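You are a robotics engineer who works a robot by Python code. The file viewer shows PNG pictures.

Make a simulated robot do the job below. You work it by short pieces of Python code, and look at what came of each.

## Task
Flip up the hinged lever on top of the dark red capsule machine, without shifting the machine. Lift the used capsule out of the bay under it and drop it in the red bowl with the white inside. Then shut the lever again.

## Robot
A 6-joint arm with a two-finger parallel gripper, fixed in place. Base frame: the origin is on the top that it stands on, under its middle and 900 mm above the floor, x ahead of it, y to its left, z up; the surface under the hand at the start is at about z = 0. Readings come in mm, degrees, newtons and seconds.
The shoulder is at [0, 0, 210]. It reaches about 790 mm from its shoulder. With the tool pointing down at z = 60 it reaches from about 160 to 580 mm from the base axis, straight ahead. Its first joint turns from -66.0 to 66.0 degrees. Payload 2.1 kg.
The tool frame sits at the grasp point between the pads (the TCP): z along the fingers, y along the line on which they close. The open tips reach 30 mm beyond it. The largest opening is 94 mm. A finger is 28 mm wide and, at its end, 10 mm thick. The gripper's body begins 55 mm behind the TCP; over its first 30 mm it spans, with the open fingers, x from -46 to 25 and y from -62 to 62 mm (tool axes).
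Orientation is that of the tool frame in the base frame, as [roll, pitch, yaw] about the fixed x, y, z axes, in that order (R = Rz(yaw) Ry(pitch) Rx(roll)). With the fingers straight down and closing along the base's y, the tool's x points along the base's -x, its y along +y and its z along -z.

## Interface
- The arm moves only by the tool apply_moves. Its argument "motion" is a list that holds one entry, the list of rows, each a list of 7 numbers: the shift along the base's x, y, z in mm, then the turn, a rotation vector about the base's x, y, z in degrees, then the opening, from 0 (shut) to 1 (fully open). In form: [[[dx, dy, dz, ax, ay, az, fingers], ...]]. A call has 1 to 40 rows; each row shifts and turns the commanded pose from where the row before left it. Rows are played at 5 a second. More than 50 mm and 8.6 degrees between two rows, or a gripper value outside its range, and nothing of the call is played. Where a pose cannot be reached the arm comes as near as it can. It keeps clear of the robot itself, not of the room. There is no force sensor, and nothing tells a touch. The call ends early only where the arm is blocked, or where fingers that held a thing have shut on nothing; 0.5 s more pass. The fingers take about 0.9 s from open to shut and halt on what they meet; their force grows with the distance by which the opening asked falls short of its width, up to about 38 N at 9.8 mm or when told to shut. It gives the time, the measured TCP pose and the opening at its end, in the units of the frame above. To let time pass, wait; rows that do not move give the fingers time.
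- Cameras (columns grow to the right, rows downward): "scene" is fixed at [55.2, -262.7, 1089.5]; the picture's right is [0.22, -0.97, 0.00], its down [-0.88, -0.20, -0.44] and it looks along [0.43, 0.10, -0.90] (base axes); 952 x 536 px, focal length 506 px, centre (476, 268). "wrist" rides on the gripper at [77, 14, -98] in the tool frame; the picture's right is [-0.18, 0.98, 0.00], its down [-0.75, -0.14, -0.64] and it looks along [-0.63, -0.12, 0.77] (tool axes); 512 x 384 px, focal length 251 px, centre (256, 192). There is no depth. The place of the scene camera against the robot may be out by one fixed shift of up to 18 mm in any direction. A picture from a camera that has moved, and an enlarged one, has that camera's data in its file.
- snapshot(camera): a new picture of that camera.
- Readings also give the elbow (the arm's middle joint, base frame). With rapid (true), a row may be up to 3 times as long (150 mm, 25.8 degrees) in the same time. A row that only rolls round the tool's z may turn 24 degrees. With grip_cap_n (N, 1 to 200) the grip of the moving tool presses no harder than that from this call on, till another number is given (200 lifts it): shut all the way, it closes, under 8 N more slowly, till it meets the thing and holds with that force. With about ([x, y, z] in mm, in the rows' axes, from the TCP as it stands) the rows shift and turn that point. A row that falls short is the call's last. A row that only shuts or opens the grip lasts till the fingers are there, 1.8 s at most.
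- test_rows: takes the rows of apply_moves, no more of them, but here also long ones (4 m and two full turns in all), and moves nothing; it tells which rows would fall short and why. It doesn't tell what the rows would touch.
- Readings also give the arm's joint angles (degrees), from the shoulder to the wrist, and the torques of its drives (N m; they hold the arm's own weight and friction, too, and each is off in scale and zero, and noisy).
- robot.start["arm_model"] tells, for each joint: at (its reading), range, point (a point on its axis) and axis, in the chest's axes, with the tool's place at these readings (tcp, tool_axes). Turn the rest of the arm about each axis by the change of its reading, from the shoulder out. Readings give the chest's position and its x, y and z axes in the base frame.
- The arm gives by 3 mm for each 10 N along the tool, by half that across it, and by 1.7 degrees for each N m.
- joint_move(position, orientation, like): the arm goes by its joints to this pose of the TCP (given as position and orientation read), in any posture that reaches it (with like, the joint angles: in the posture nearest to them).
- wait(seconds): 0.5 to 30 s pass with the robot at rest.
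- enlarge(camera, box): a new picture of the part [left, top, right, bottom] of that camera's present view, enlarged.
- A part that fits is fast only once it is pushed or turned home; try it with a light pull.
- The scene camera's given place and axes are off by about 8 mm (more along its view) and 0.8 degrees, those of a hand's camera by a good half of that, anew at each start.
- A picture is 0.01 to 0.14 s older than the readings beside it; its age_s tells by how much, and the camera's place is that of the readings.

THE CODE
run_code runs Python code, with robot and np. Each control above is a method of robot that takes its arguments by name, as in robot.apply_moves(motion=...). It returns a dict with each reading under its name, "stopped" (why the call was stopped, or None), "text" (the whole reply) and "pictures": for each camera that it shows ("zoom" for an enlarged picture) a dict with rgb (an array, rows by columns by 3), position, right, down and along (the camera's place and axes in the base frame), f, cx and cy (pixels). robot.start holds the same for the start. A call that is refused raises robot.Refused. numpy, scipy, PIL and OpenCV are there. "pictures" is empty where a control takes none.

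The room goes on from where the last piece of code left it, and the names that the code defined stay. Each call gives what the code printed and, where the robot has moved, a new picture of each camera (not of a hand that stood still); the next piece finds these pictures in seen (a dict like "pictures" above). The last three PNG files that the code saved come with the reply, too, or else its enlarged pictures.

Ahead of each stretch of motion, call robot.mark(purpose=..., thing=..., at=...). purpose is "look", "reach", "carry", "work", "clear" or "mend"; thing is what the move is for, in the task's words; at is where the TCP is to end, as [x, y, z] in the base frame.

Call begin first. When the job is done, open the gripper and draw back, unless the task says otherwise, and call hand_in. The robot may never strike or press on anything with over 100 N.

Request:
begin()

```text
The code runs in /workdir/runs/start0.
time_s: 0.0
position: [440.5, -3.5, 372.5]
orientation: [179.9, 0.1, -180.0]
width: 94.0
joint angles: [0.5, 35.1, 0.0, 52.1, 0.0, 90.0, -0.5]
joint torques: [0.31, -8.91, -0.33, -5.36, 0.04, -0.01, 0.06]
elbow: [143.8, 0.8, 412.9]
chest position: [0.3, -0.2, 209.4]
chest axes: [[1.0, 0.0, 0.0], [0.0, 1.0, 0.0], [0.0, 0.0, 1.0]]
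at 0 s; pictures: scene, wrist
```

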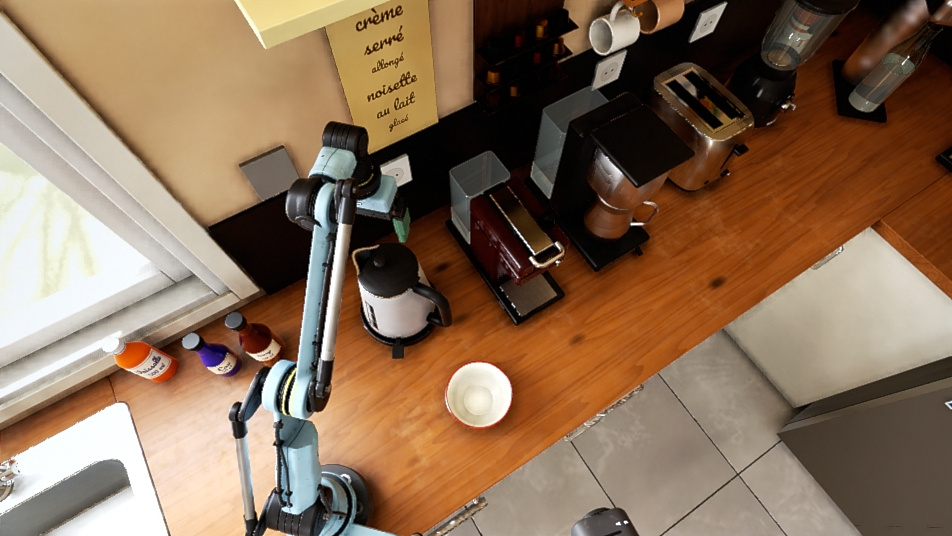

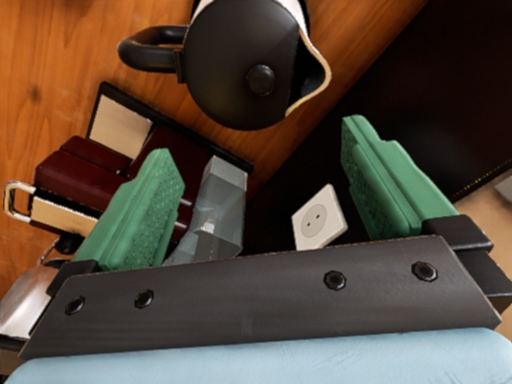

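```python
from PIL import Image
print(robot.start.keys())
for k,v in robot.start.items():
    if k!='pictures': print(k, v)
for c,p in robot.start['pictures'].items():
    print(c,{k:v for k,v in p.items() if k!='rgb'})
z1=robot.enlarge(camera='scene',box=[430,140,620,340])['pictures']['zoom']
print({k:(v if k!='rgb' else v.shape) for k,v in z1.items()})
z2=robot.enlarge(camera='scene',box=[480,200,590,300])['pictures']['zoom']
z3=robot.enlarge(camera='wrist',box=[0,80,256,272])['pictures']['zoom']
```

```text
dict_keys(['stopped', 'text', 'time_s', 'position', 'orientation', 'width', 'joint angles', 'joint torques', 'elbow', 'chest position', 'chest axes', 'pictures', 'arm_model'])
stopped None
text time_s: 0.0
position: [440.5, -3.5, 372.5]
orientation: [179.9, 0.1, -180.0]
width: 94.0
joint angles: [0.5, 35.1, 0.0, 52.1, 0.0, 90.0, -0.5]
joint torques: [0.31, -8.91, -0.33, -5.36, 0.04, -0.01, 0.06]
elbow: [143.8, 0.8, 412.9]
chest position: [0.3, -0.2, 209.4]
chest axes: [[1.0, 0.0, 0.0], [0.0, 1.0, 0.0], [0.0, 0.0, 1.0]]
time_s 0.0
position [440.5, -3.5, 372.5]
orientation [179.9, 0.1, -180.0]
width 94.0
joint angles [0.5, 35.1, 0.0, 52.1, 0.0, 90.0, -0.5]
joint torques [0.31, -8.91, -0.33, -5.36, 0.04, -0.01, 0.06]
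elbow [143.8, 0.8, 412.9]
chest position [0.3, -0.2, 209.4]
chest axes [[1.0, 0.0, 0.0], [0.0, 1.0, 0.0], [0.0, 0.0, 1.0]]
arm_model {'at': [0.53, 35.07, 0.0, 52.14, -0.01, 90.0, -0.53], 'range': [[-64.0, 64.0], [-52.0, 84.0], [0.0, 0.0], [28.0, 167.0], [-164.0, 164.0], [-115.0, 115.0], [-172.0, 172.0]], 'point': [[0.0, 0.0, -110.0], [0.0, 0.0, 0.0], [43.1, -0.4, 61.4], [143.7, -1.3, 204.6], [341.0, -3.2, 358.0], [441.0, -4.1, 358.0], [441.0, -4.1, 297.0]], 'axis': [[0.0, 0.0, -1.0], [0.0, 0.0, 0.0], [0.0, 0.0, 0.0], [0.0, 0.0, 0.0], [1.0, -0.0092, 0.0], [0.0092, 1.0, -0.0001], [0.0, -0.0001, -1.0]], 'slides': [False, False, False, False, False, False, False], 'tcp': [441.0, -4.1, 162.0], 'tool_axes': [[-1.0, 0.0, 0.0], [0.0, 1.0, -0.0001], [0.0, -0.0001, -1.0]]}
scene {'position': array([  55.2, -262.7, 1089.5]), 'right': array([ 0.2235, -0.9747,  0.    ]), 'down': array([-0.8766, -0.201 , -0.4373]), 'along': array([ 0.4262,  0.0977, -0.8993]), 'f': 505.8, 'cx': 476.0, 'cy': 268.0, 'age_s': 0.034}
wrist {'position': array([364.4,  11.8, 469.4]), 'right': array([1.834e-01, 9.830e-01, 4.000e-04]), 'down': array([ 0.7544, -0.141 ,  0.6412]), 'along': array([ 0.6303, -0.1173, -0.7675]), 'f': 251.3, 'cx': 256.0, 'cy': 192.0, 'age_s': 0.04}
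{'position': array([  55.2, -262.7, 1089.5]), 'right': array([ 0.2235, -0.9747,  0.    ]), 'down': array([-0.8766, -0.201 , -0.4373]), 'along': array([ 0.4262,  0.0977, -0.8993]), 'f': 1355.5, 'cx': 344.7, 'cy': 343.0, 'age_s': 0.034, 'rgb': (536, 952, 3)}
at 0 s; pictures: 002_zoom.png, 003_zoom.png, 004_zoom.png
```

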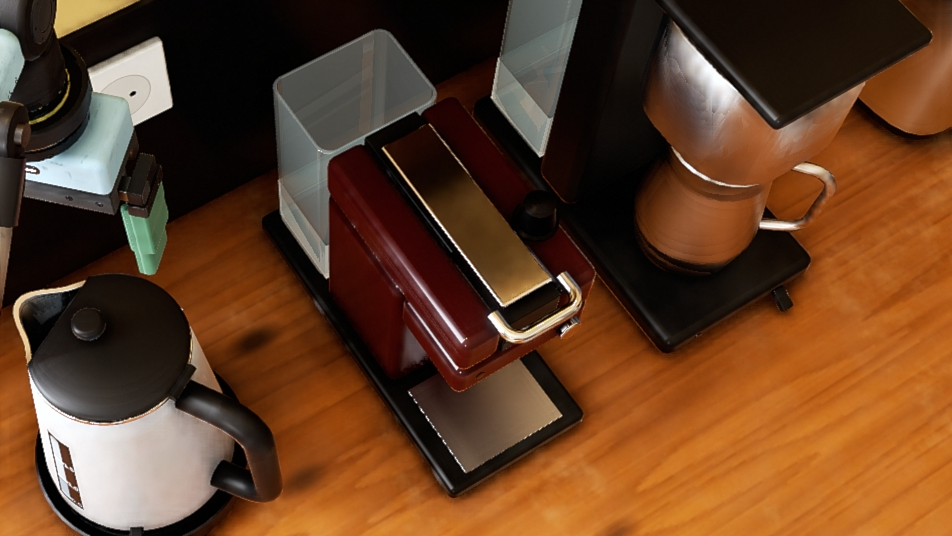

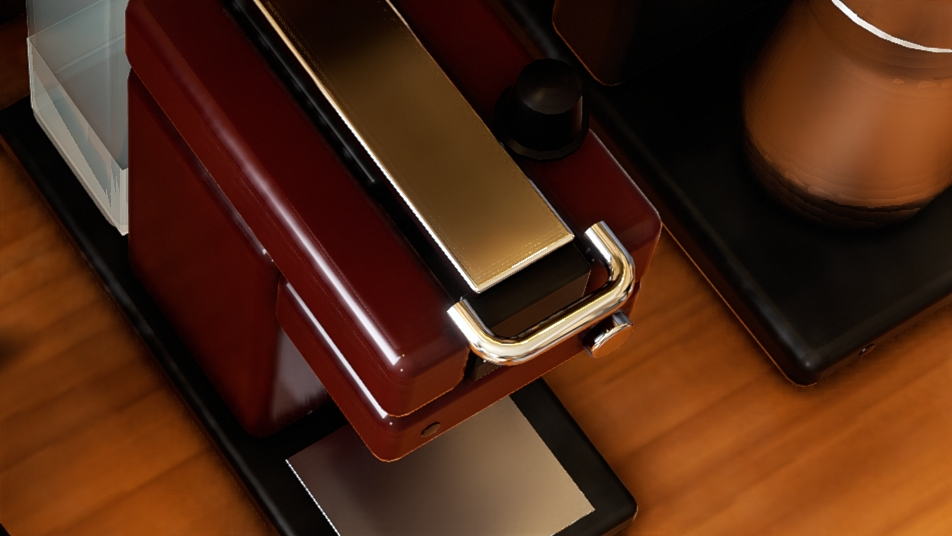

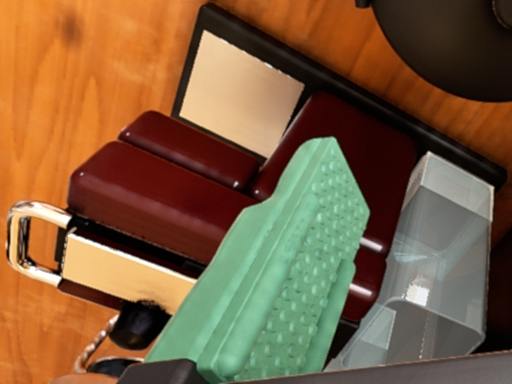

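```python
import cv2
def ray(p,u,v):
    d=np.array(p['along'])+(u-p['cx'])/p['f']*np.array(p['right'])+(v-p['cy'])/p['f']*np.array(p['down'])
    return np.array(p['position'],float), d/np.linalg.norm(d)
def onz(p,u,v,z):
    o,d=ray(p,u,v); return o+d*(z-o[2])/d[2]
def proj(p,X):
    r=np.array(X,float)-p['position']
    z=r@p['along']
    return np.array([p['cx']+p['f']*(r@p['right'])/z, p['cy']+p['f']*(r@p['down'])/z])
def tri(*obs):
    A=np.zeros((3,3));b=np.zeros(3);R=[]
    for p,u,v in obs:
        o,d=ray(p,u,v);M=np.eye(3)-np.outer(d,d);A+=M;b+=M@o;R.append((o,M))
    X=np.linalg.solve(A,b)
    return X.round(1),[round(float(np.linalg.norm(M@(X-o))),1) for o,M in R]
def save(p,name,gamma=1.0,s=1):
    a=(255*(p['rgb']/255.)**gamma).astype(np.uint8)
    im=Image.fromarray(a)
    if s!=1: im=im.resize((int(im.width*s),int(im.height*s)),Image.LANCZOS)
    im.save(name)
S0=robot.start['pictures']['scene'];W0=robot.start['pictures']['wrist']
zs=robot.enlarge(camera='scene',box=[460,175,600,295])['pictures']['zoom']
zw=robot.enlarge(camera='wrist',box=[0,160,120,250])['pictures']['zoom']
save(zs,'a.png',0.6);save(zw,'b.png',0.6,2);save(z3,'c.png',0.6,2)
```

```text
at 0 s; pictures: a.png, b.png, c.png
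```

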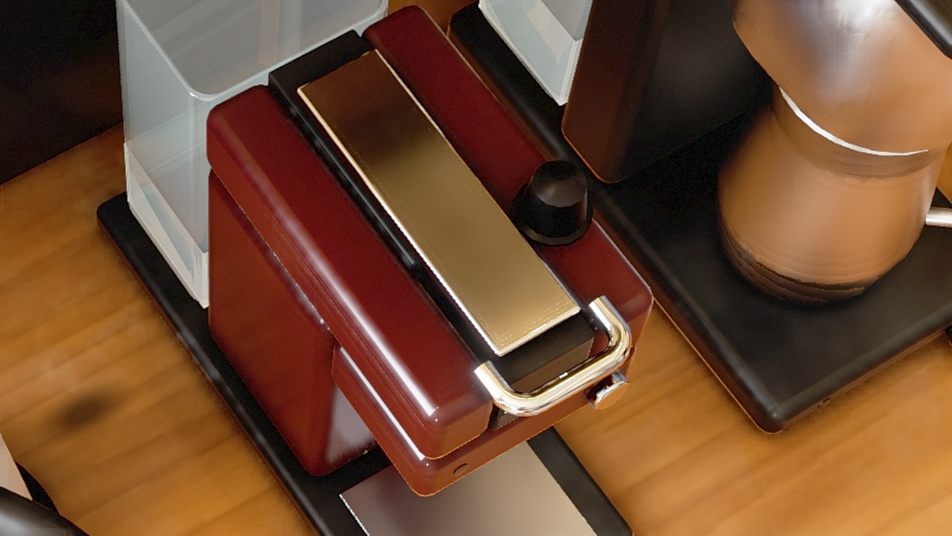

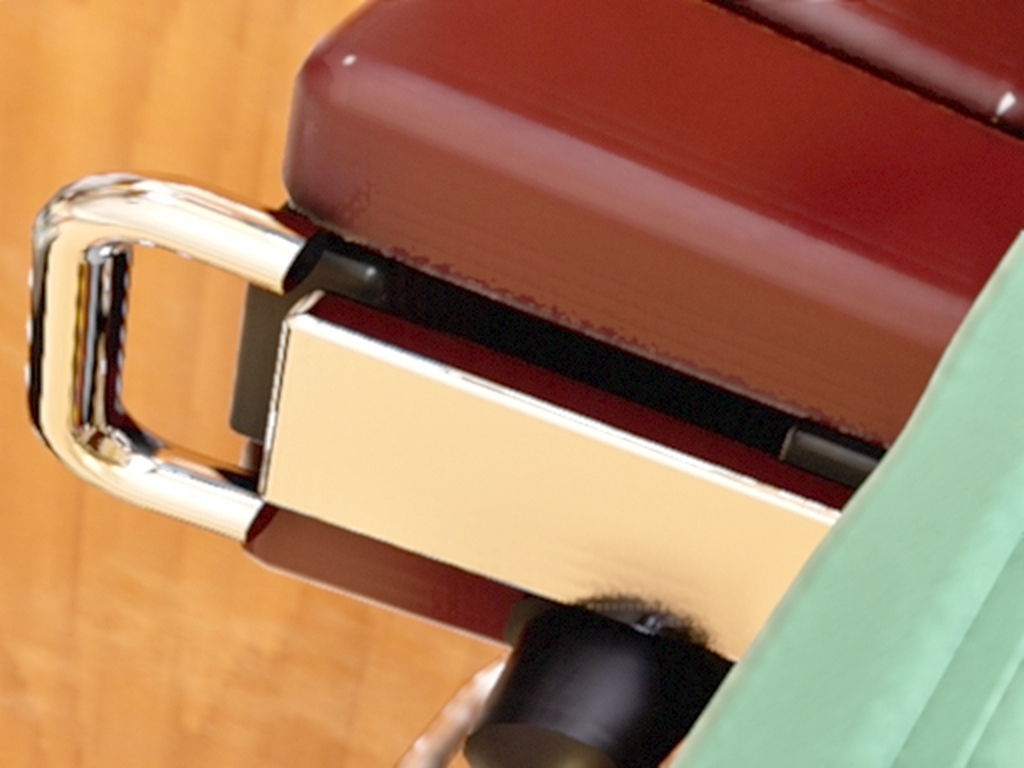

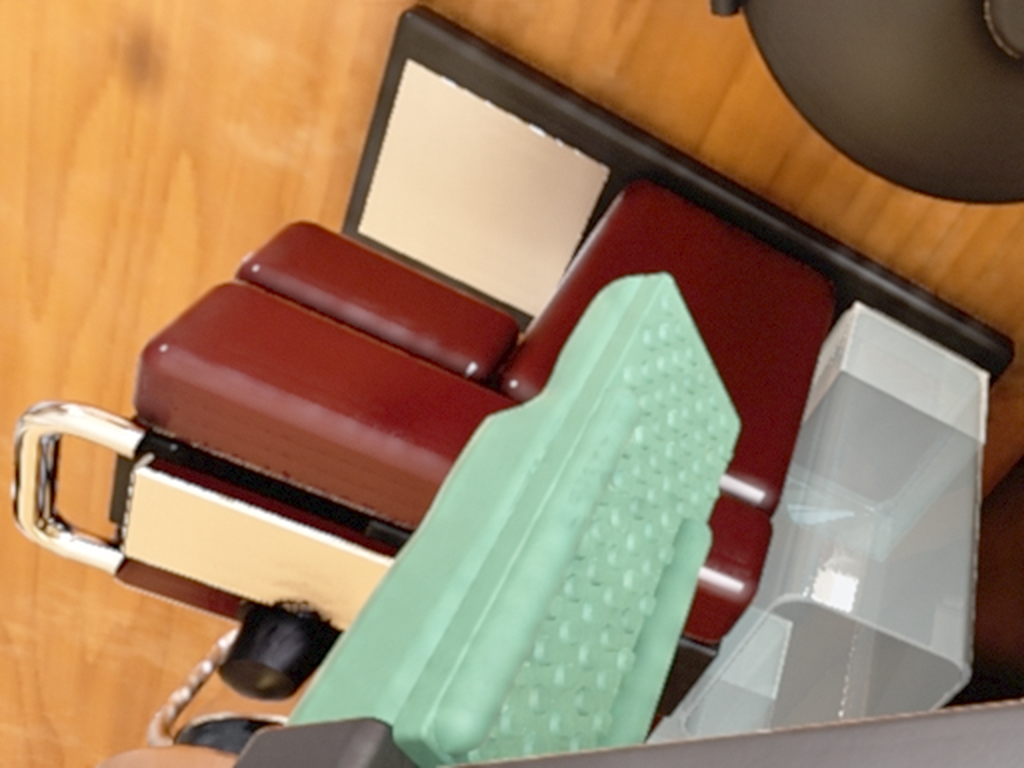

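```python
pairs={
'plateFL':((zs,499,354),(zw,146,159)),
'plateFR':((zs,580,309),(zw,131.5,248.5)),
'loopL':((zs,483,370),(zw,149,131)),
'loopR':((zs,598,303),(zw,127.5,260)),
'trayBL':((z1,408,391),(z3,304.5,85)),
'trayFL':((z1,466,472),(z3,204,30)),
'trayFR':((z1,562,416),(z3,179,115.5)),
'knob':((z1,88,321),(W0,261,79)),
'captop':((zs,558,182),(zw,270,380)),
'tankbot':((z1,329,277),(z3,428,152)),
}
for k,v in pairs.items(): print(k,tri(*v))
print('bowl',onz(S0,479,394,60),onz(S0,479,394,0))
for n,(u,v) in dict(BL=(298,89),BR=(376,50),FL=(499,354),FR=(580,309)).items():
    print(n,onz(zs,u,v,240).round(1))
for n,(u,v) in dict(BL=(262,222),FL=(452,497),FR=(583,418)).items():
    print(n,onz(z1,u,v,5).round(1))
zb=robot.enlarge(camera='scene',box=[220,400,420,536])['pictures']['zoom']
zg=robot.enlarge(camera='scene',box=[300,120,450,270])['pictures']['zoom']
zbowl=robot.enlarge(camera='scene',box=[420,340,540,450])['pictures']['zoom']
```

```text
plateFL (array([ 504.2, -272.9,  252.1]), [0.3, 0.3])
plateFR (array([ 533.4, -302.5,  251.9]), [0.0, 0.0])
loopL (array([ 496.9, -267.7,  249.8]), [0.0, 0.0])
loopR (array([ 538.7, -309.6,  250.4]), [0.1, 0.1])
trayBL (array([ 523.2, -210.8,   34.8]), [0.3, 0.3])
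trayFL (array([ 461.3, -272.4,   35.8]), [0.1, 0.1])
trayFR (array([ 529.8, -342. ,   34.8]), [0.5, 0.5])
knob (array([425.1,   4.2, 257. ]), [1.5, 1.5])
captop (array([ 581.9, -283.3,  266.7]), [1.6, 1.6])
tankbot (array([ 613.8, -120.3,   35.4]), [1.0, 1.0])
bowl [ 268.76668071 -219.96973047   60.        ] [ 281.21350038 -217.47937965    0.        ]
BL [ 623.2 -161.6  240. ]
BR [ 651.8 -191.7  240. ]
FL [ 511.  -273.1  240. ]
FR [ 540.2 -303.1  240. ]
BL [674.  -41.9   5. ]
FL [ 448.7 -265.3    5. ]
FR [ 544.9 -362.3    5. ]
at 0 s; pictures: 007_zoom.png, 008_zoom.png, 009_zoom.png
```

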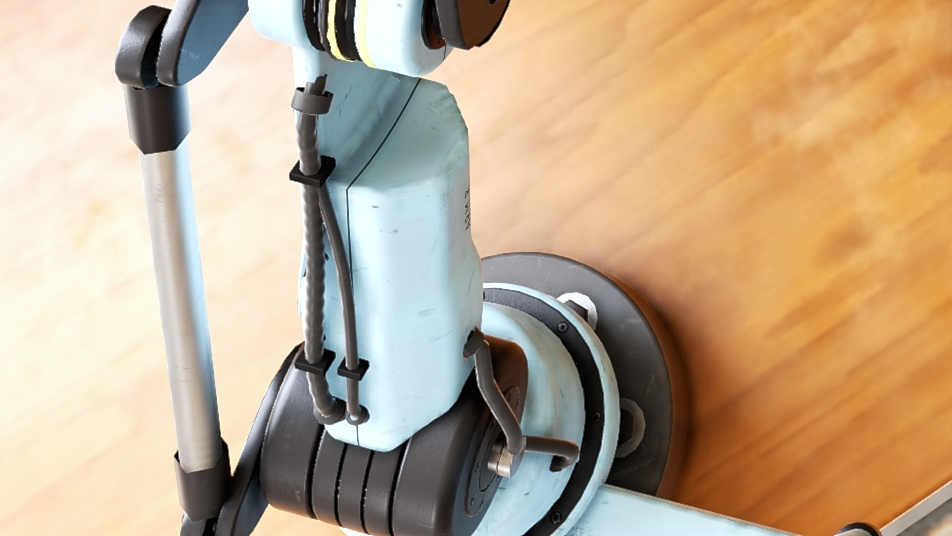

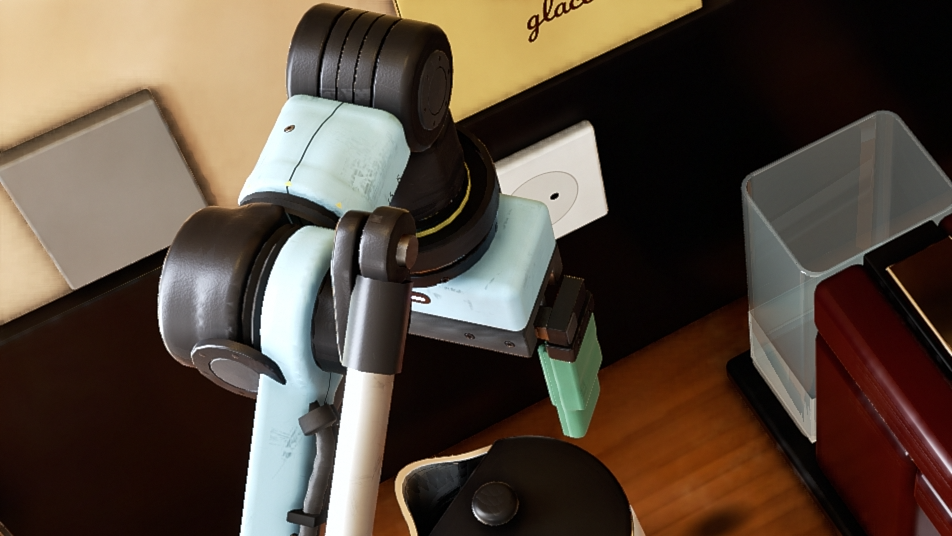

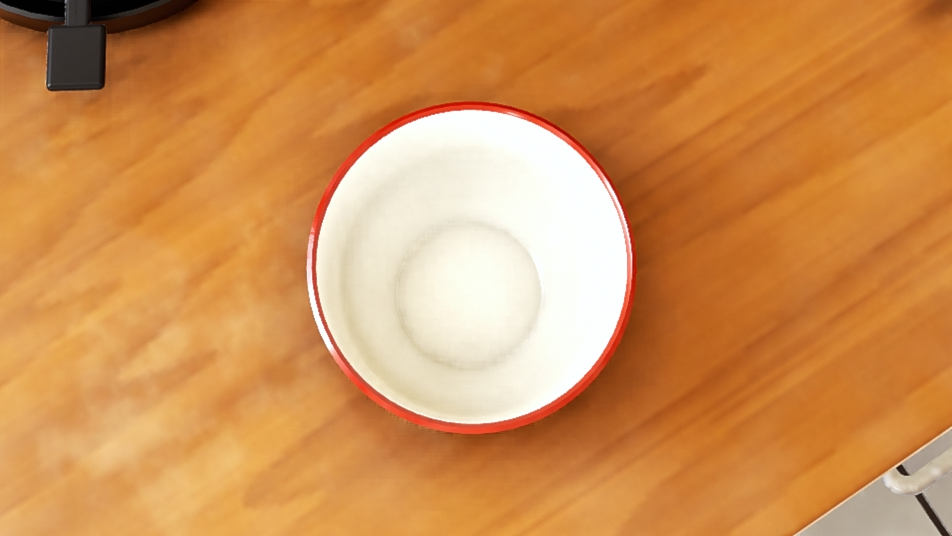

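```python
def rect(p,x0,x1,y0,y1,z,res=1.0):
    xs=np.arange(x1,x0,-res);ys=np.arange(y1,y0,-res)
    X,Y=np.meshgrid(xs,ys,indexing='ij')
    P=np.stack([X,Y,np.full_like(X,z)],-1)-p['position']
    d=P@p['along']
    u=p['cx']+p['f']*(P@p['right'])/d;v=p['cy']+p['f']*(P@p['down'])/d
    return cv2.remap(p['rgb'],(u-.5).astype(np.float32),(v-.5).astype(np.float32),cv2.INTER_CUBIC)
zc=robot.enlarge(camera='scene',box=[340,220,660,400])['pictures']['zoom']
zw2=robot.enlarge(camera='wrist',box=[0,0,256,192])['pictures']['zoom']
zw3=robot.enlarge(camera='wrist',box=[120,80,440,280])['pictures']['zoom']
a=rect(zc,300,650,-520,-50,0,0.5);b=rect(W0,300,650,-520,-50,0,0.5)
Image.fromarray(np.hstack([a,b])).save('a.png')
save(zw2,'b.png',0.8,2);save(zw3,'c.png',0.8,2)
```

```text
at 0 s; pictures: a.png, b.png, c.png
```

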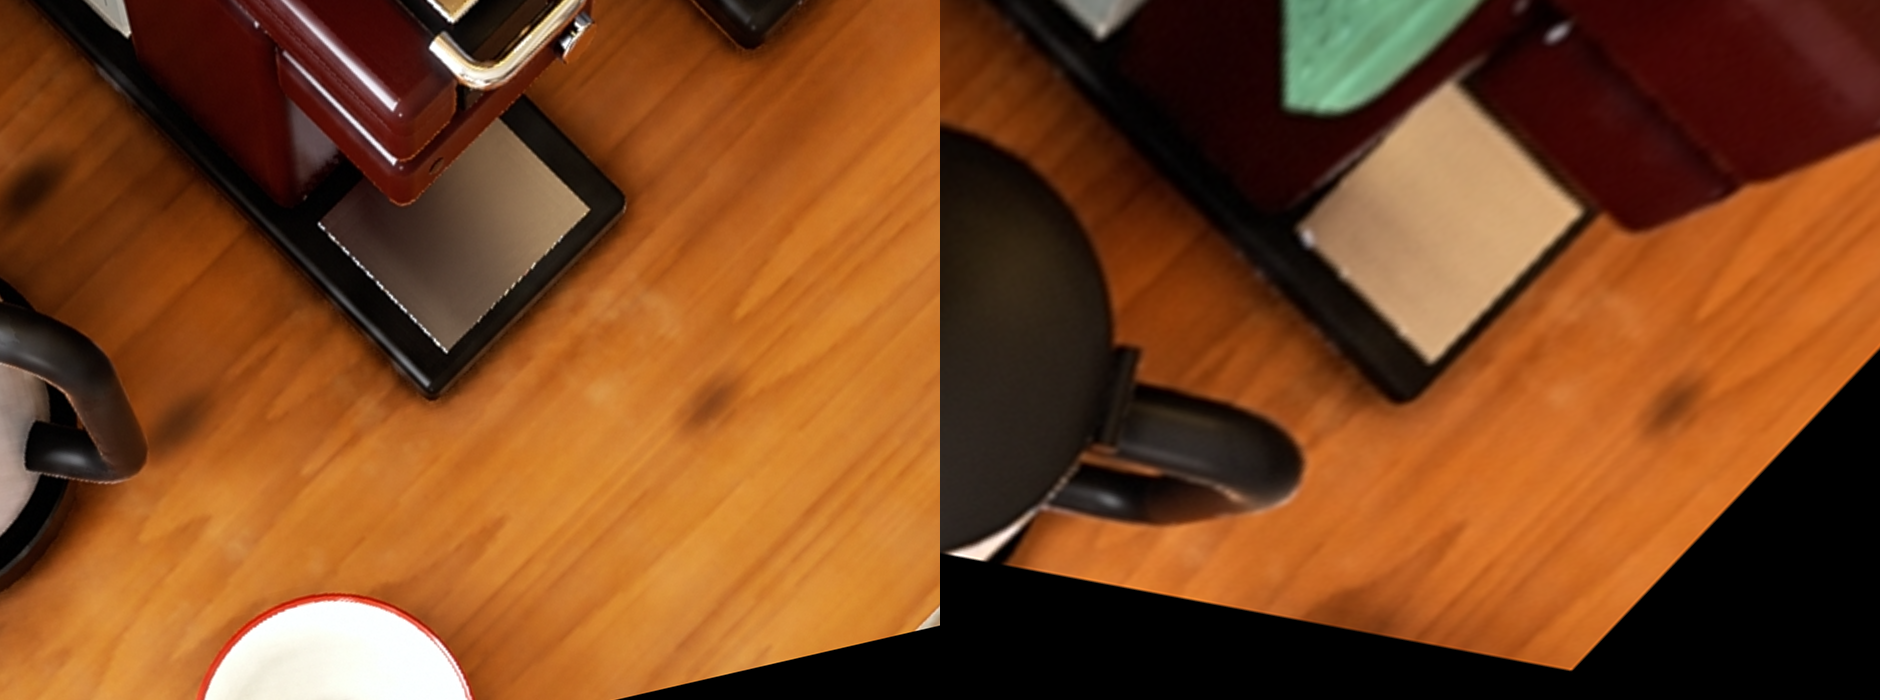

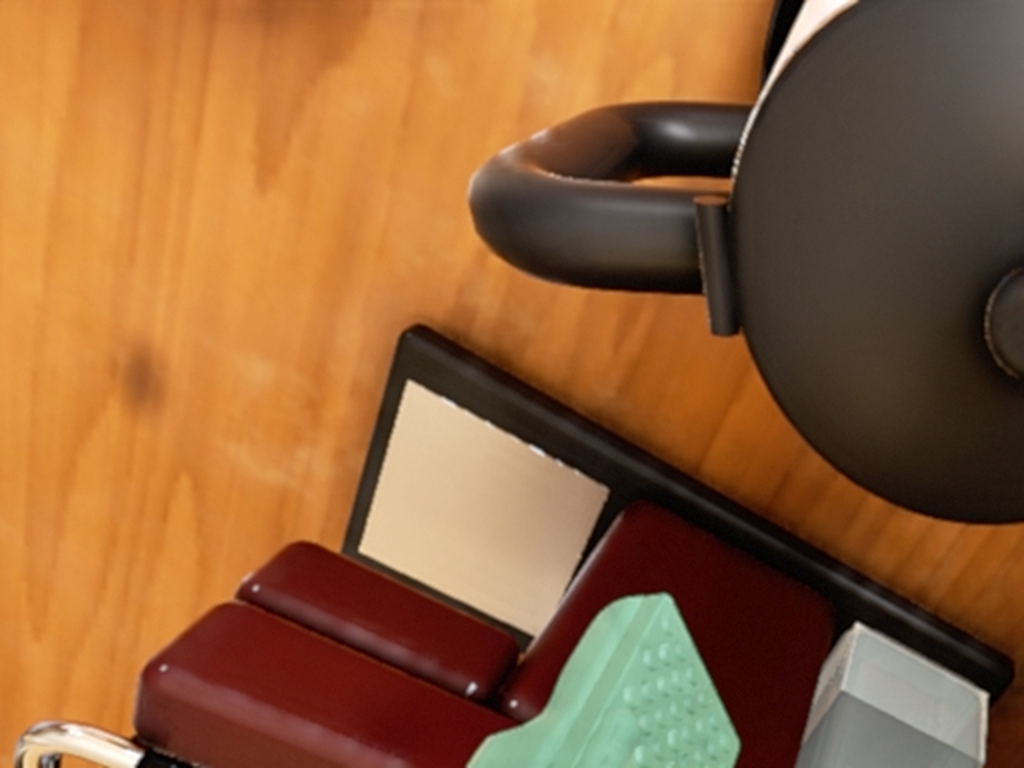

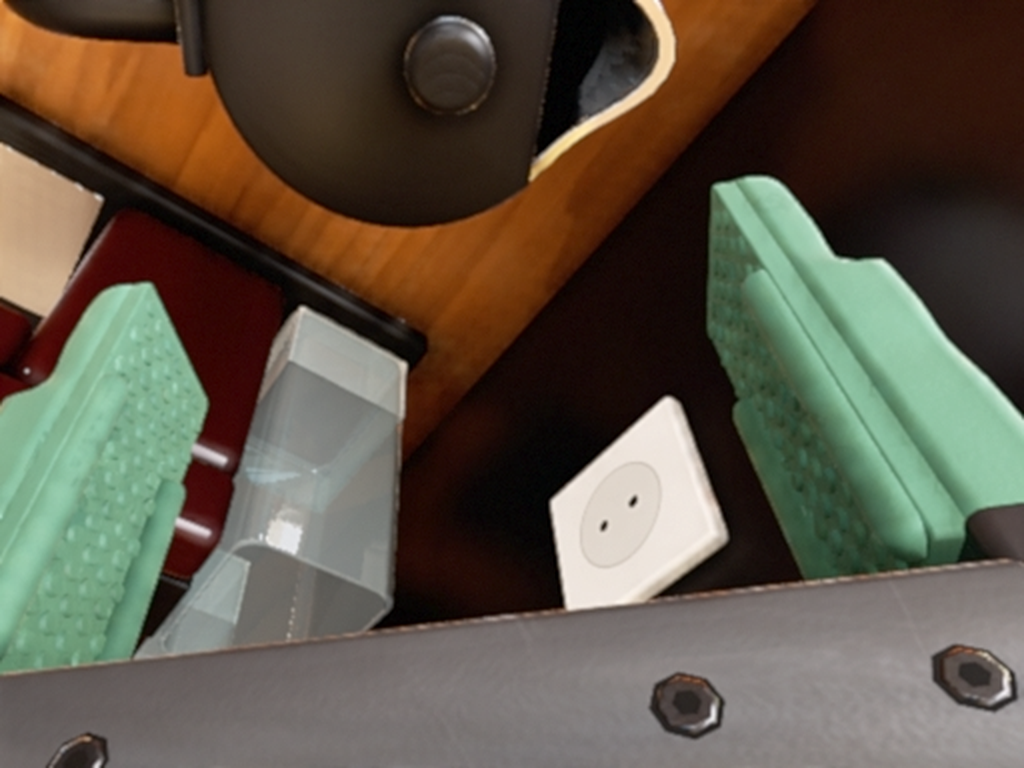

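```python
from scipy.spatial.transform import Rotation as Rot
from scipy.optimize import least_squares
np.set_printoptions(suppress=True,precision=2,linewidth=150)
def RR(o): return Rot.from_euler('xyz',o,degrees=True).as_matrix()
P0=np.array(robot.start['position']);R0=RR(robot.start['orientation'])
print('cam in tool',R0.T@(W0['position']-P0))
for (u,v,y) in [(152,283,-47),(208,405,-47),(712,186,47),(707,330,47),(750,272,47),(735,405,47),(184,483,-47),(120,378,-47),(925,560,47)]:
    o,d=ray(zw3,u/2,v/2);o=R0.T@(o-P0);d=R0.T@d
    print(o+d*(y-o[1])/d[1])
for x in(-10,10):
    for y in (-47,-57): print(x,y,proj(zg,P0+R0@[x,y,30]))
zf=robot.enlarge(camera='scene',box=[360,190,440,260])['pictures']['zoom']
save(zf,'a.png',0.7)
print('socket',tri((zg,554,196),(zw3,302,263)),tri((zg,588,122),(zw3,283,305)),tri((zg,607,212),(zw3,276,250)))
print('khinge',tri((z1,190,368),(zw2,362,166)),tri((z1,170,395),(zw2,355,101)))
print('khandle',tri((z1,255,432),(zw2,255,105)))
```

```text
cam in tool [ 75.93  15.47 -97.01]
[ 14.47 -47.    27.6 ]
[-13.14 -47.    27.16]
[19.11 47.   18.7 ]
[-7.01 47.   18.66]
[15.58 47.   -1.14]
[-9.67 47.    1.4 ]
[-14.09 -47.     6.05]
[ 11.05 -47.     4.1 ]
[ 15.79  47.   -51.39]
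-10 -47 [588.12 397.63]
-10 -57 [608.33 401.73]
10 -47 [576.17 433.52]
10 -57 [596.56 437.7 ]
socket (array([635. ,  37.9, 228.8]), [1.5, 1.5]) (array([670.9,  21. , 249.4]), [7.7, 7.7]) (array([658.8,  17.8, 186.7]), [1.8, 1.8])
khinge (array([420.7, -68.2, 229. ]), [0.8, 0.8]) (array([395.7, -60.8, 231.9]), [0.1, 0.1])
khandle (array([ 393.8, -119.3,  198.7]), [1.1, 1.1])
at 0 s; pictures: a.png
```

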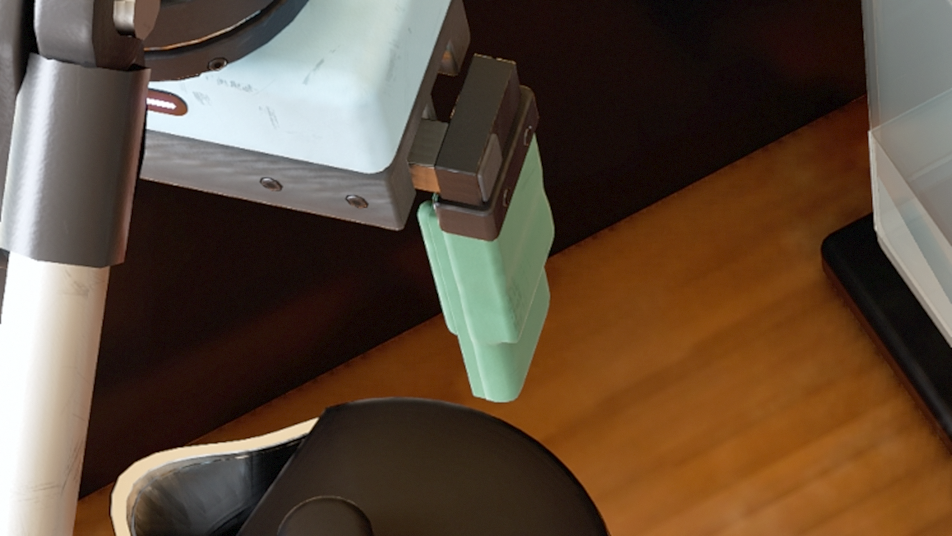

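```python
def Cm(p): return np.stack([p['right'],p['down'],p['along']],1)
def isscene(p): return abs(p['position'][2]-1089.5)<1e-3
CT=np.diag([-1.,1,-1]).T@Cm(W0); cT=np.array([77,14.5,-98.])
cal=np.zeros(12)
def fix(p,c=None):
    c=cal if c is None else c
    e=c[:6] if isscene(p) else c[6:12]
    C=Cm(p);C2=C@Rot.from_rotvec(np.radians(e[3:])).as_matrix()
    q=dict(p);q['position']=np.array(p['position'])+C@e[:3];q['right'],q['down'],q['along']=C2.T
    return q
def toolcam(p):
    q=dict(p);q['position']=cT;q['right'],q['down'],q['along']=CT.T;return q
def rect2px(p,c,r): return proj(p,[650-r*.5,-50-c*.5,0])
feat={k:list(pairs[k]) for k in ['plateFL','plateFR','loopL','loopR','trayBL','trayFL','trayFR']}
feat['knob']=[(zg,494,500),(zw3,225,33)]
feat['socket']=[(zg,554,196),(zw3,302,263)]
feat['knot']=[(zc,*rect2px(zc,707,405)),(W0,*rect2px(W0,1671-940,404))]
feat['spot']=[(zc,*rect2px(zc,237,546)),(W0,*rect2px(W0,1208-940,548))]
ground={'knot','spot'}
known=[(toolcam(zw3),76,141.5,[13.5,-47,29.5],1.5),(toolcam(zw3),104,202.5,[-13.5,-47,29.5],1.5),(toolcam(zw3),356,93,[13.5,47,29.5],1.5),(toolcam(zw3),353.5,165,[-13.5,47,29.5],1.5),
 (zf,472,396,P0+R0@[14,-47,30],0.7)]
def bundle(verbose=True):
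    global cal,PT
    ks=list(feat)
    x0=np.r_[cal,np.concatenate([tri(*[(fix(p),u,v) for p,u,v in feat[k]])[0] for k in ks])]
    def res(x):
        c=x[:12];r=list(c/np.array([10,10,14,.6,.6,.6,3,3,5,.4,.4,.4]))
        cache={}
        def F(p):
            if id(p) not in cache: cache[id(p)]=fix(p,c)
            return cache[id(p)]
        for i,k in enumerate(ks):
            X=x[12+3*i:15+3*i]
            for p,u,v in feat[k]:
                sg=(0.4/505.8 if isscene(p) else 0.7/251.3)*p['f']
                r+=list((proj(F(p),X)-[u,v])/sg)
            if k in ground: r.append(X[2]/1.0)
        for p,u,v,X,s in known:
            sg=s*p['f']/(505.8 if isscene(p) else 251.3)
            r+=list((proj(F(p),X)-[u,v])/sg)
        return np.array(r)
    s=least_squares(res,x0,loss='soft_l1');cal=s.x[:12]
    PT={k:s.x[12+3*i:15+3*i] for i,k in enumerate(ks)}
    sd=np.sqrt(np.diag(np.linalg.inv(s.jac.T@s.jac)))
    if verbose:
        print('cal',cal,'cost',s.cost,'n',len(s.fun),'max',abs(s.fun).max())
        for i,k in enumerate(ks): print(k,PT[k],sd[12+3*i:15+3*i])
    return s
s=bundle()
zt=(PT['plateFL'][2]+PT['plateFR'][2])/2
pl={n:onz(fix(zs),u,v,zt) for n,(u,v) in dict(BL=(298,89),BR=(376,50),FL=(499,354),FR=(580,309)).items()}
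print(pl)
b=(pl['BL']+pl['BR']-pl['FL']-pl['FR'])/2;print(np.linalg.norm(b),np.degrees(np.arctan2(b[1],b[0])))
zh=robot.enlarge(camera='scene',box=[470,170,540,225])['pictures']['zoom'];save(zh,'a.png',0.5)
zr=robot.enlarge(camera='scene',box=[400,0,720,200])['pictures']['zoom'];save(zr,'b.png',0.5)
```

```text
cal [ 0.18  1.5   1.08 -0.04  0.33 -0.52 -0.03 -1.05  6.9   0.06 -0.05  0.03] cost 6.798146575952682 n 68 max 2.598312835263738
plateFL [ 509.52 -278.55  242.35] [1.89 2.37 1.76]
plateFR [ 539.07 -308.29  242.41] [2.1  2.59 1.87]
loopL [ 502.09 -273.37  239.87] [1.85 2.34 1.74]
loopR [ 544.49 -315.4   240.92] [2.15 2.64 1.91]
trayBL [ 530.34 -217.42   17.53] [2.76 2.83 3.77]
trayFL [ 467.27 -280.19   20.23] [2.66 3.11 3.19]
trayFR [ 536.79 -350.46   20.01] [3.03 3.57 3.27]
knob [432.07   3.11 237.61] [1.51 0.82 3.92]
socket [637.17  35.6  222.03] [4.32 1.67 4.61]
knot [ 449.43 -411.5    -0.26] [3.05 3.73 1.04]
spot [ 377.35 -179.38    0.3 ] [2.51 3.43 1.06]
{'BL': array([ 620.29, -167.06,  242.38]), 'BR': array([ 649.14, -196.75,  242.38]), 'FL': array([ 509.69, -278.58,  242.38]), 'FR': array([ 539.07, -308.33,  242.38])}
156.89639192494818 45.3152359719695
at 0 s; pictures: a.png, b.png
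```

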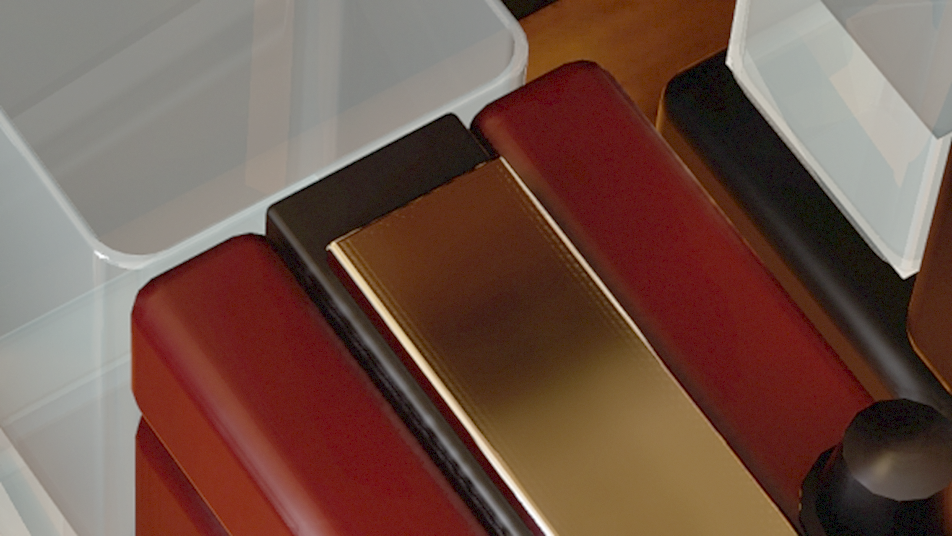

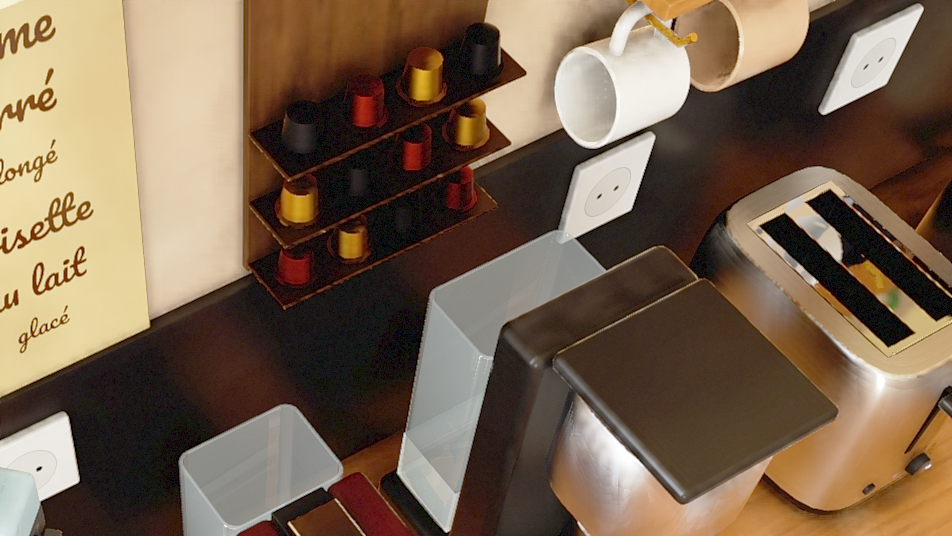

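```python
def setframe(H_,az):
    global H,bh,sh,zh_,M
    H=np.array(H_,float);a=np.radians(az)
    bh=np.array([np.cos(a),np.sin(a),0]);sh=np.array([np.sin(a),-np.cos(a),0]);zh_=np.array([0,0,1.])
    M=np.stack([-bh,sh,zh_],1)   # (front, right, up)
setframe([634.7,-181.9,239.5],45.3)
def toM(X): return (np.array(X)-H)@M
def frM(x): return H+M@np.array(x,float)
fs=fix(zs)
for n,(u,v,z) in dict(barL=(545,399,240),barR=(605,366,240),armL=(483,370,240),armR=(598,303,240),blockFR=(595,337,232),blockFL=(512,385,232),cheekFL=(432,428,228),cheekBL=(208,115,226),cheekFR=(652,297,226),cap=(552,212,232),button=(608,392,180),blockBL=(269,73,232)).items():
    print(n,toM(onz(fs,u,v,z)))
print('blockFL',toM(tri((fs,595,337),(fix(zw),115,215))[0]),'baywall',toM(tri((fs,418,270),(fix(zw),395,218))[0]))
print('coffee maker',[toM(onz(fix(S0),u,v,330)) for u,v in [(590,133),(637,187),(571,122)]])
def ik(p,R):
    w=p-196*R[:,2];az=np.arctan2(w[1],w[0]);r=np.hypot(w[0],w[1])-100;h=w[2]-210
    D=np.hypot(r,h);a=np.arctan2(r,h);e=np.arccos(min(1,D/500))
    L=Rot.from_euler('z',-az).as_matrix()@R;t=L[:,2]
    j6=np.arccos(t[0]);j5=np.arctan2(t[1],-t[2])
    B=Rot.from_euler('x',j5).as_matrix()@Rot.from_euler('y',j6).as_matrix()
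    x=B.T@L[:,0];j7=np.arctan2(x[1],-x[2])
    return np.r_[np.degrees([-az,a-e,a+e,j5,j6,j7]),D]
RB=191.
def lever_pose(th,al,psi,back=0,dn=0,rb=None,s0=-25,grab=12):
    th,al,psi=np.radians([th,al,psi]);rb=RB if rb is None else rb
    r=-bh*np.cos(th)+zh_*np.sin(th);n=bh*np.sin(th)+zh_*np.cos(th)
    z=sh*np.cos(psi)-r*np.sin(psi);x=r*np.cos(psi)+sh*np.sin(psi)
    z=z*np.cos(al)-n*np.sin(al);R=np.stack([x,np.cross(z,x),z],1)
    return H+rb*r+s0*sh+dn*n-(grab+back)*z,R
for th in range(0,121,15):
    p,R=lever_pose(th,15*(1-th/90),10);print(th,p,ik(p,R))
p,R=lever_pose(0,15,10,back=55);print(p,ik(p,R));print(ik(P0,R0))
```

```text
barL [183.38 -15.7    0.5 ]
barR [184.07  14.92   0.5 ]
armL [158.45 -30.02   0.5 ]
armR [157.95  30.3    0.5 ]
blockFR [167.83  23.03  -7.5 ]
blockFL [167.92 -20.56  -7.5 ]
cheekFL [165.35 -59.46 -11.5 ]
cheekBL [-19.05 -56.54 -13.5 ]
cheekFR [162.87  58.48 -13.5 ]
cap [107.29  43.67  -7.5 ]
button [175.48  34.5  -59.5 ]
blockBL [-20.39 -23.09  -7.5 ]
blockFL [167.57  23.31  -7.6 ] baywall [ 98.74 -21.73  -8.8 ]
coffee maker [array([ 29.18, 184.55,  90.5 ]), array([173.4 , 180.44,  90.5 ]), array([-11.91, 169.82,  90.5 ])]
0 [ 473.05 -293.48  242.61] [ 30.33  16.82 128.6  -15.87  15.61 -73.55 280.41]
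15 [ 478.05 -288.26  291.97] [ 27.41  11.13 117.07 -35.88  18.19 -67.99 301.13]
30 [ 491.79 -274.23  337.83] [ 23.17   9.12 106.92 -51.72  22.38 -66.57 328.67]
45 [ 513.35 -252.32  377.13] [ 18.07  10.45  98.46 -62.51  27.62 -70.23 359.66]
60 [ 541.29 -224.01  407.23] [ 12.63  14.64  91.55 -69.29  33.16 -77.93 391.55]
75 [ 573.74 -191.17  426.14] [  7.3   21.23  85.83 -73.28  38.43 -88.45 422.62]
90 [ 608.53 -156.    432.58] [   2.46   30.     80.77  -75.3    43.19 -100.83  451.73]
105 [ 643.33 -120.85  426.14] [  -1.72   41.32   75.3   -75.95   47.45 -114.4   478.17]
120 [675.83 -88.06 407.23] [  -5.15   62.03   62.03  -75.67   51.38 -128.68  501.41]
[ 429.37 -263.24  256.84] [ 29.59   3.72 127.42 -18.37  15.83 -70.95 235.91]
[  0.5   34.77  52.23   0.1   89.9   -0.5  494.21]
at 0 s; pictures: none, as the robot has not moved
```

```python
from scipy.spatial.transform import Slerp
from math import comb
cmd={'p':np.array([441.,-4.1,372.]),'R':np.diag([-1.,1,-1]),'w':94.}
def bez(P,t):
    n=len(P)-1;return sum(comb(n,i)*t**i*(1-t)**(n-i)*np.array(P[i],float) for i in range(n+1))
def sample(fn,vp=35,vr=7.5,n=None):
    T=np.linspace(0,1,301);Q=[fn(t) for t in T]
    c=np.r_[0,np.cumsum([max(np.linalg.norm(b[0]-a[0])/vp,np.degrees(Rot.from_matrix(b[1]@a[1].T).magnitude())/vr,1e-6) for a,b in zip(Q,Q[1:])])]
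    if n is None: n=max(2,int(np.ceil(c[-1]+2)))
    v=np.array([min(1,(i+1)/3,(n-i)/3) for i in range(n)]);u=np.cumsum(v)/v.sum()
    return [fn(t) for t in np.interp(u*c[-1],c,T)]
def torows(Q):
    rows=[];p,R=cmd['p'],cmd['R']
    for q in Q:
        rows.append([float(x) for x in (*(q[0]-p),*np.degrees(Rot.from_matrix(q[1]@R.T).as_rotvec()),min(1,max(0,q[2]/94)))]);p,R=q[:2]
    return rows
def box(x,y,z,st=7):
    return np.stack(np.meshgrid(*[np.linspace(a,b,max(2,int(abs(b-a)/st)+2)) for a,b in (x,y,z)]),-1).reshape(-1,3)
def parts(p,R,w):
    h=w/2;D={}
    f=np.vstack([box((-14,14),(h,h+10),(8,30),4),box((-14,14),(h,h+16),(-55,8),5)])
    D['fing']=(np.vstack([f,f*[1,-1,1]])@R.T+p,0)
    D['body']=(box((-46,30),(-66,66),(-110,-55),12)@R.T+p,0)
    D['cam']=(np.array([[80,14,-105]])@R.T+p,30)
    D['wrist']=(np.array([[0,0,-z] for z in range(120,200,15)])@R.T+p,48)
    wc=p-196*R[:,2];j=ik(p,R);u=np.r_[wc[:2],0]/np.hypot(*wc[:2]);el=250*(u*np.sin(np.radians(j[1]))+zh_*np.cos(np.radians(j[1])))+[0,0,210]
    D['arm']=(np.vstack([np.linspace(wc,wc-100*u,6),np.linspace(wc-100*u,el,10)]),52)
    return D
def dbox(X,lo,hi):
    q=np.maximum(np.array(lo)-X,X-np.array(hi));return np.linalg.norm(np.maximum(q,0),axis=1)+np.minimum(q.max(1),0)
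def dcyl(X,c,r,zt):
    q=np.stack([np.linalg.norm(X[:,:2]-c,axis=1)-r,X[:,2]-zt],1);return np.linalg.norm(np.maximum(q,0),axis=1)+np.minimum(q.max(1),0)
OB={'kettle':lambda X:dcyl(X,[432,3],80,240),'khandle':lambda X:np.minimum(dcyl(X,[397,-115],25,212),dcyl(X,[407,-80],22,222)),
 'machine':lambda X:dbox(toM(X),[-110,-66,-240],[172,66,-7]),'spare':lambda X:dcyl(X,frM([107,44,0])[:2],20,263),
 'coffee':lambda X:dbox(toM(X),[-110,150,-240],[185,340,110]),'wall':lambda X:dbox(toM(X),[-900,-900,-900],[-155,900,900]),
 'rack':lambda X:dbox(toM(X),[-900,20,50],[-105,300,900]),'bowl':lambda X:dcyl(X,[272,-226],70,75)}
def check(Q,test=True):
    out={}
    for i,q in enumerate(Q):
        for pn,(X,r) in parts(*q).items():
            for on,f in OB.items():
                d=f(X).min()-r
                if on not in out or d<out[on][0]: out[on]=(round(float(d),1),pn,i)
    print(len(Q),'rows',out)
    J=np.array([ik(*q[:2]) for q in Q]);print('jmin',J.min(0),'jmax',J.max(0),'step',abs(np.diff(J,axis=0)).max(0) if len(Q)>1 else 0)
    if test: print(robot.test_rows(motion=[torows(Q)])['text'])
log=[]
def go(Q,purpose,thing,**kw):
    robot.mark(purpose=purpose,thing=thing,at=[round(float(x),1) for x in Q[-1][0]])
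    r=robot.apply_moves(motion=[torows(Q)],**kw)
    cmd.update(p=Q[-1][0].copy(),R=Q[-1][1].copy(),w=Q[-1][2]);log.append((dict(cmd),r))
    print(r['text']);print('stopped',r['stopped'],'err',np.array(r['position'])-cmd['p'],np.degrees(Rot.from_matrix(RR(r['orientation'])@cmd['R'].T).as_rotvec()))
    return r
def curve(via,p1,R1,w1,rf=lambda t:t,wf=lambda t:t):
    p0,R0_,w0=cmd['p'].copy(),cmd['R'].copy(),cmd['w'];sl=Slerp([0,1],Rot.from_matrix([R0_,R1]))
    return lambda t:(bez([p0,*via,p1],t),sl(float(np.clip(rf(t),0,1))).as_matrix(),w0+(w1-w0)*float(np.clip(wf(t),0,1)))
p1,R1=lever_pose(0,15,6,back=62)
Q=sample(curve([[455,-130,375],p1-55*R1[:,2]+[0,-15,25]],p1,R1,46))
check(Q)
for q in Q: print(q[0],ik(*q[:2]))
```

```text
14 rows {'kettle': (65.7, 'fing', 4), 'khandle': (21.6, 'body', 13), 'machine': (13.3, 'fing', 13), 'spare': (109.4, 'fing', 13), 'coffee': (208.6, 'fing', 13), 'wall': (91.3, 'body', 0), 'rack': (234.0, 'body', 2), 'bowl': (134.6, 'body', 13)}
jmin [  1.04  -5.57  53.13 -39.04  19.46 -49.3  233.11] jmax [ 26.15  33.73 126.98  -1.91  89.02  -2.23 492.85] step [ 2.68  6.13  7.88  5.24  7.42  4.77 29.82]
every row is in reach
[441.98 -14.55 372.07] [  1.04  33.73  53.13  -1.91  89.02  -2.23 492.85]
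[442.87 -35.14 371.15] [  2.07  30.22  55.98  -5.6   86.83  -5.55 487.42]
[441.93 -65.16 367.37] [  3.69  24.16  61.22 -10.85  83.04 -10.32 474.07]
[438.86 -93.92 361.07] [  5.43  18.03  66.83 -15.69  78.65 -14.86 455.33]
[ 434.33 -121.16  352.67] [  7.34  12.17  72.56 -20.12  73.7  -19.2  432.17]
[ 429.02 -146.64  342.56] [  9.44   6.81  78.36 -24.09  68.2  -23.38 405.66]
[ 423.6  -170.12  331.16] [ 11.75   2.1   84.26 -27.58  62.19 -27.44 376.89]
[ 418.76 -191.37  318.89] [ 14.26  -1.72  90.37 -30.56  55.69 -31.42 347.07]
[ 415.16 -210.12  306.14] [ 16.91  -4.38  96.78 -33.01  48.78 -35.33 317.5 ]
[ 413.49 -226.14  293.34] [ 19.59  -5.57 103.63 -34.93  41.54 -39.19 289.64]
[ 414.43 -239.19  280.88] [ 22.15  -4.95 111.01 -36.39  34.14 -42.95 265.09]
[ 418.63 -249.02  269.18] [ 24.41  -2.25 118.9  -37.59  26.72 -46.46 245.65]
[ 423.6  -253.66  262.01] [ 25.64   0.73 124.29 -38.47  21.85 -48.48 236.42]
[ 426.8  -255.39  258.65] [ 26.15   2.56 126.98 -39.04  19.46 -49.3  233.11]
at 0 s; pictures: scene, wrist
```

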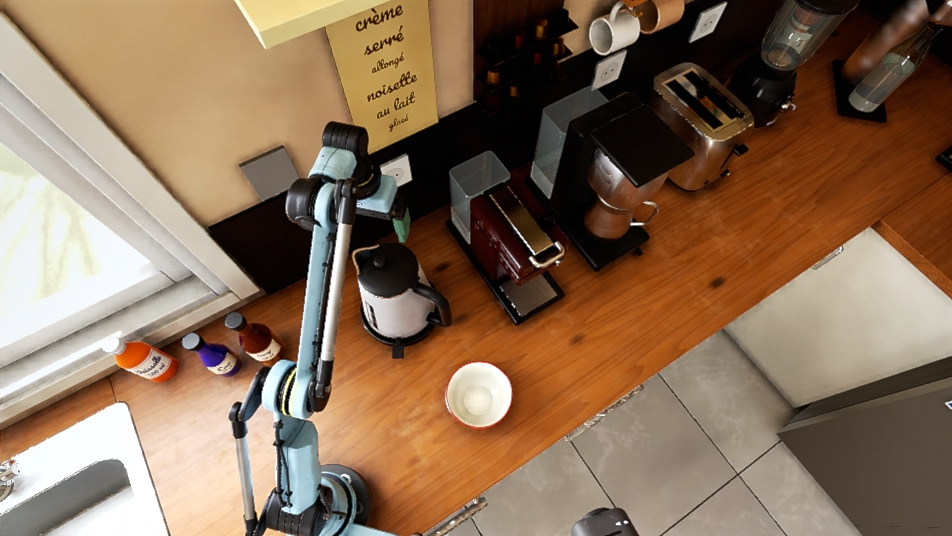

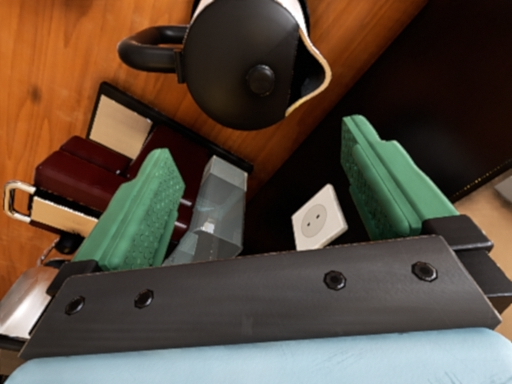

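```python
p1,R1=lever_pose(0,16,12,back=55)
Q=sample(curve([[455,-130,375],p1-45*R1[:,2]+[0,-15,25]],p1,R1,42))
check(Q,test=False)
r=go(Q,'reach','hinged lever')
W1=r['pictures']['wrist'];S1=r['pictures']['scene']
zs1=robot.enlarge(camera='scene',box=[470,215,600,315])['pictures']['zoom']
zw1=robot.enlarge(camera='wrist',box=[130,40,390,235])['pictures']['zoom']
save(zs1,'a.png',0.7);save(zw1,'b.png',0.7,2)
```

```text
15 rows {'kettle': (67.9, 'fing', 4), 'khandle': (38.8, 'body', 13), 'machine': (14.1, 'fing', 14), 'spare': (105.5, 'fing', 14), 'coffee': (200.1, 'fing', 14), 'wall': (91.1, 'body', 0), 'rack': (233.1, 'body', 2), 'bowl': (135.5, 'body', 14)}
jmin [  1.03  -4.78  53.15 -25.51  16.07 -84.62 238.42] jmax [ 31.21  33.68 126.19  -1.7   89.01  -2.27 492.8 ] step [ 3.04  5.71  7.06  5.89  7.02  9.82 26.7 ]
time_s: 3.5
position: [428.3, -265.3, 259.4]
orientation: [-106.2, 0.1, -122.9]
width: 42.8
joint angles: [31.1, 3.2, 0.0, 126.0, -5.8, 16.2, -83.9]
joint torques: [0.45, -5.91, -0.25, -6.32, 0.08, -1.13, 0.0]
elbow: [12.0, -7.8, 458.3]
joints allow a turn about the tool's z of: [260.0, -90.0]
chest position: [0.3, -0.2, 209.4]
chest axes: [[1.0, 0.0, 0.0], [0.0, 1.0, 0.0], [0.0, 0.0, 1.0]]
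stopped None err [-0.08 -0.02  1.43] [ 0.19  0.11 -0.2 ]
Traceback (most recent call last):
  File "code9", line 6, in <module>
    W1=r['pictures']['wrist'];S1=r['pictures']['scene']
       ~~~~~~~~~~~~~^^^^^^^^^
KeyError: 'wrist'
at 4 s; pictures: scene, wrist
```

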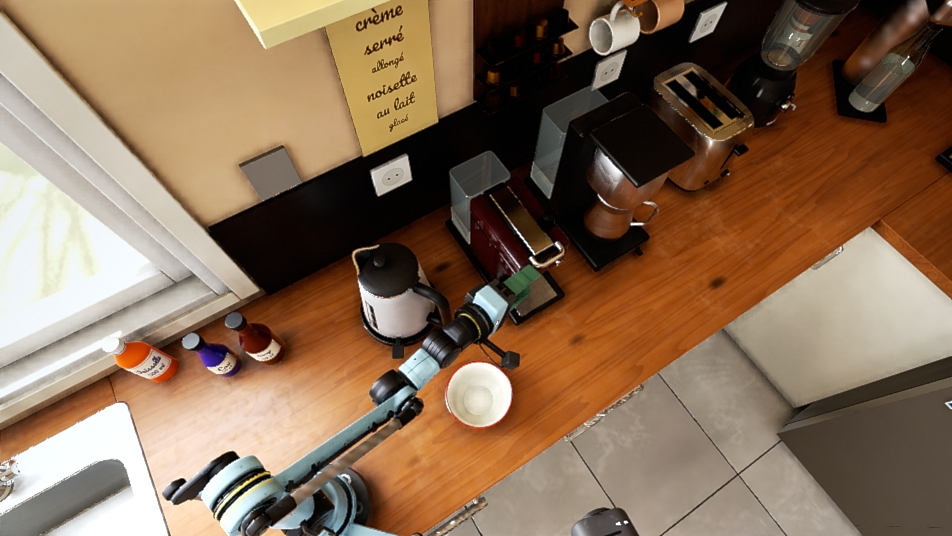

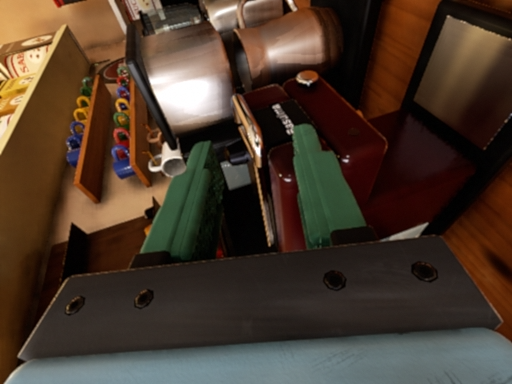

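```python
W1=seen['wrist'];S1=seen['scene']
zs1=robot.enlarge(camera='scene',box=[470,215,600,315])['pictures']['zoom']
zw1=robot.enlarge(camera='wrist',box=[190,80,330,185])['pictures']['zoom']
zw1b=robot.enlarge(camera='wrist',box=[190,155,330,260])['pictures']['zoom']
def overlay(p,pts,name,gamma=.6,s=2,raw=False):
    a=(255*(p['rgb']/255.)**gamma).astype(np.uint8);a=cv2.resize(a,None,fx=s,fy=s,interpolation=cv2.INTER_CUBIC)
    q=p if raw else fix(p)
    for X in pts:
        u,v=proj(q,X)*s
        if abs(u)<5000 and abs(v)<5000: cv2.circle(a,(int(round(u)),int(round(v))),3,(0,255,255),1)
    Image.fromarray(a).save(name)
def tips(r):
    p=np.array(r['position']);R=RR(r['orientation']);h=r['width']/2
    return [p+R@[x,y,30] for x in(-14,14) for y in (-h,h)]
pts=list(pl.values())+[frM([184,s,.5]) for s in(-15,0,15)]+[PT['loopL'],PT['loopR']]+tips(r)
overlay(zs1,pts,'a.png',.7,1);overlay(zw1,pts,'b.png');overlay(zw1b,pts,'c.png')
```

```text
at 4 s; pictures: a.png, b.png, c.png
```

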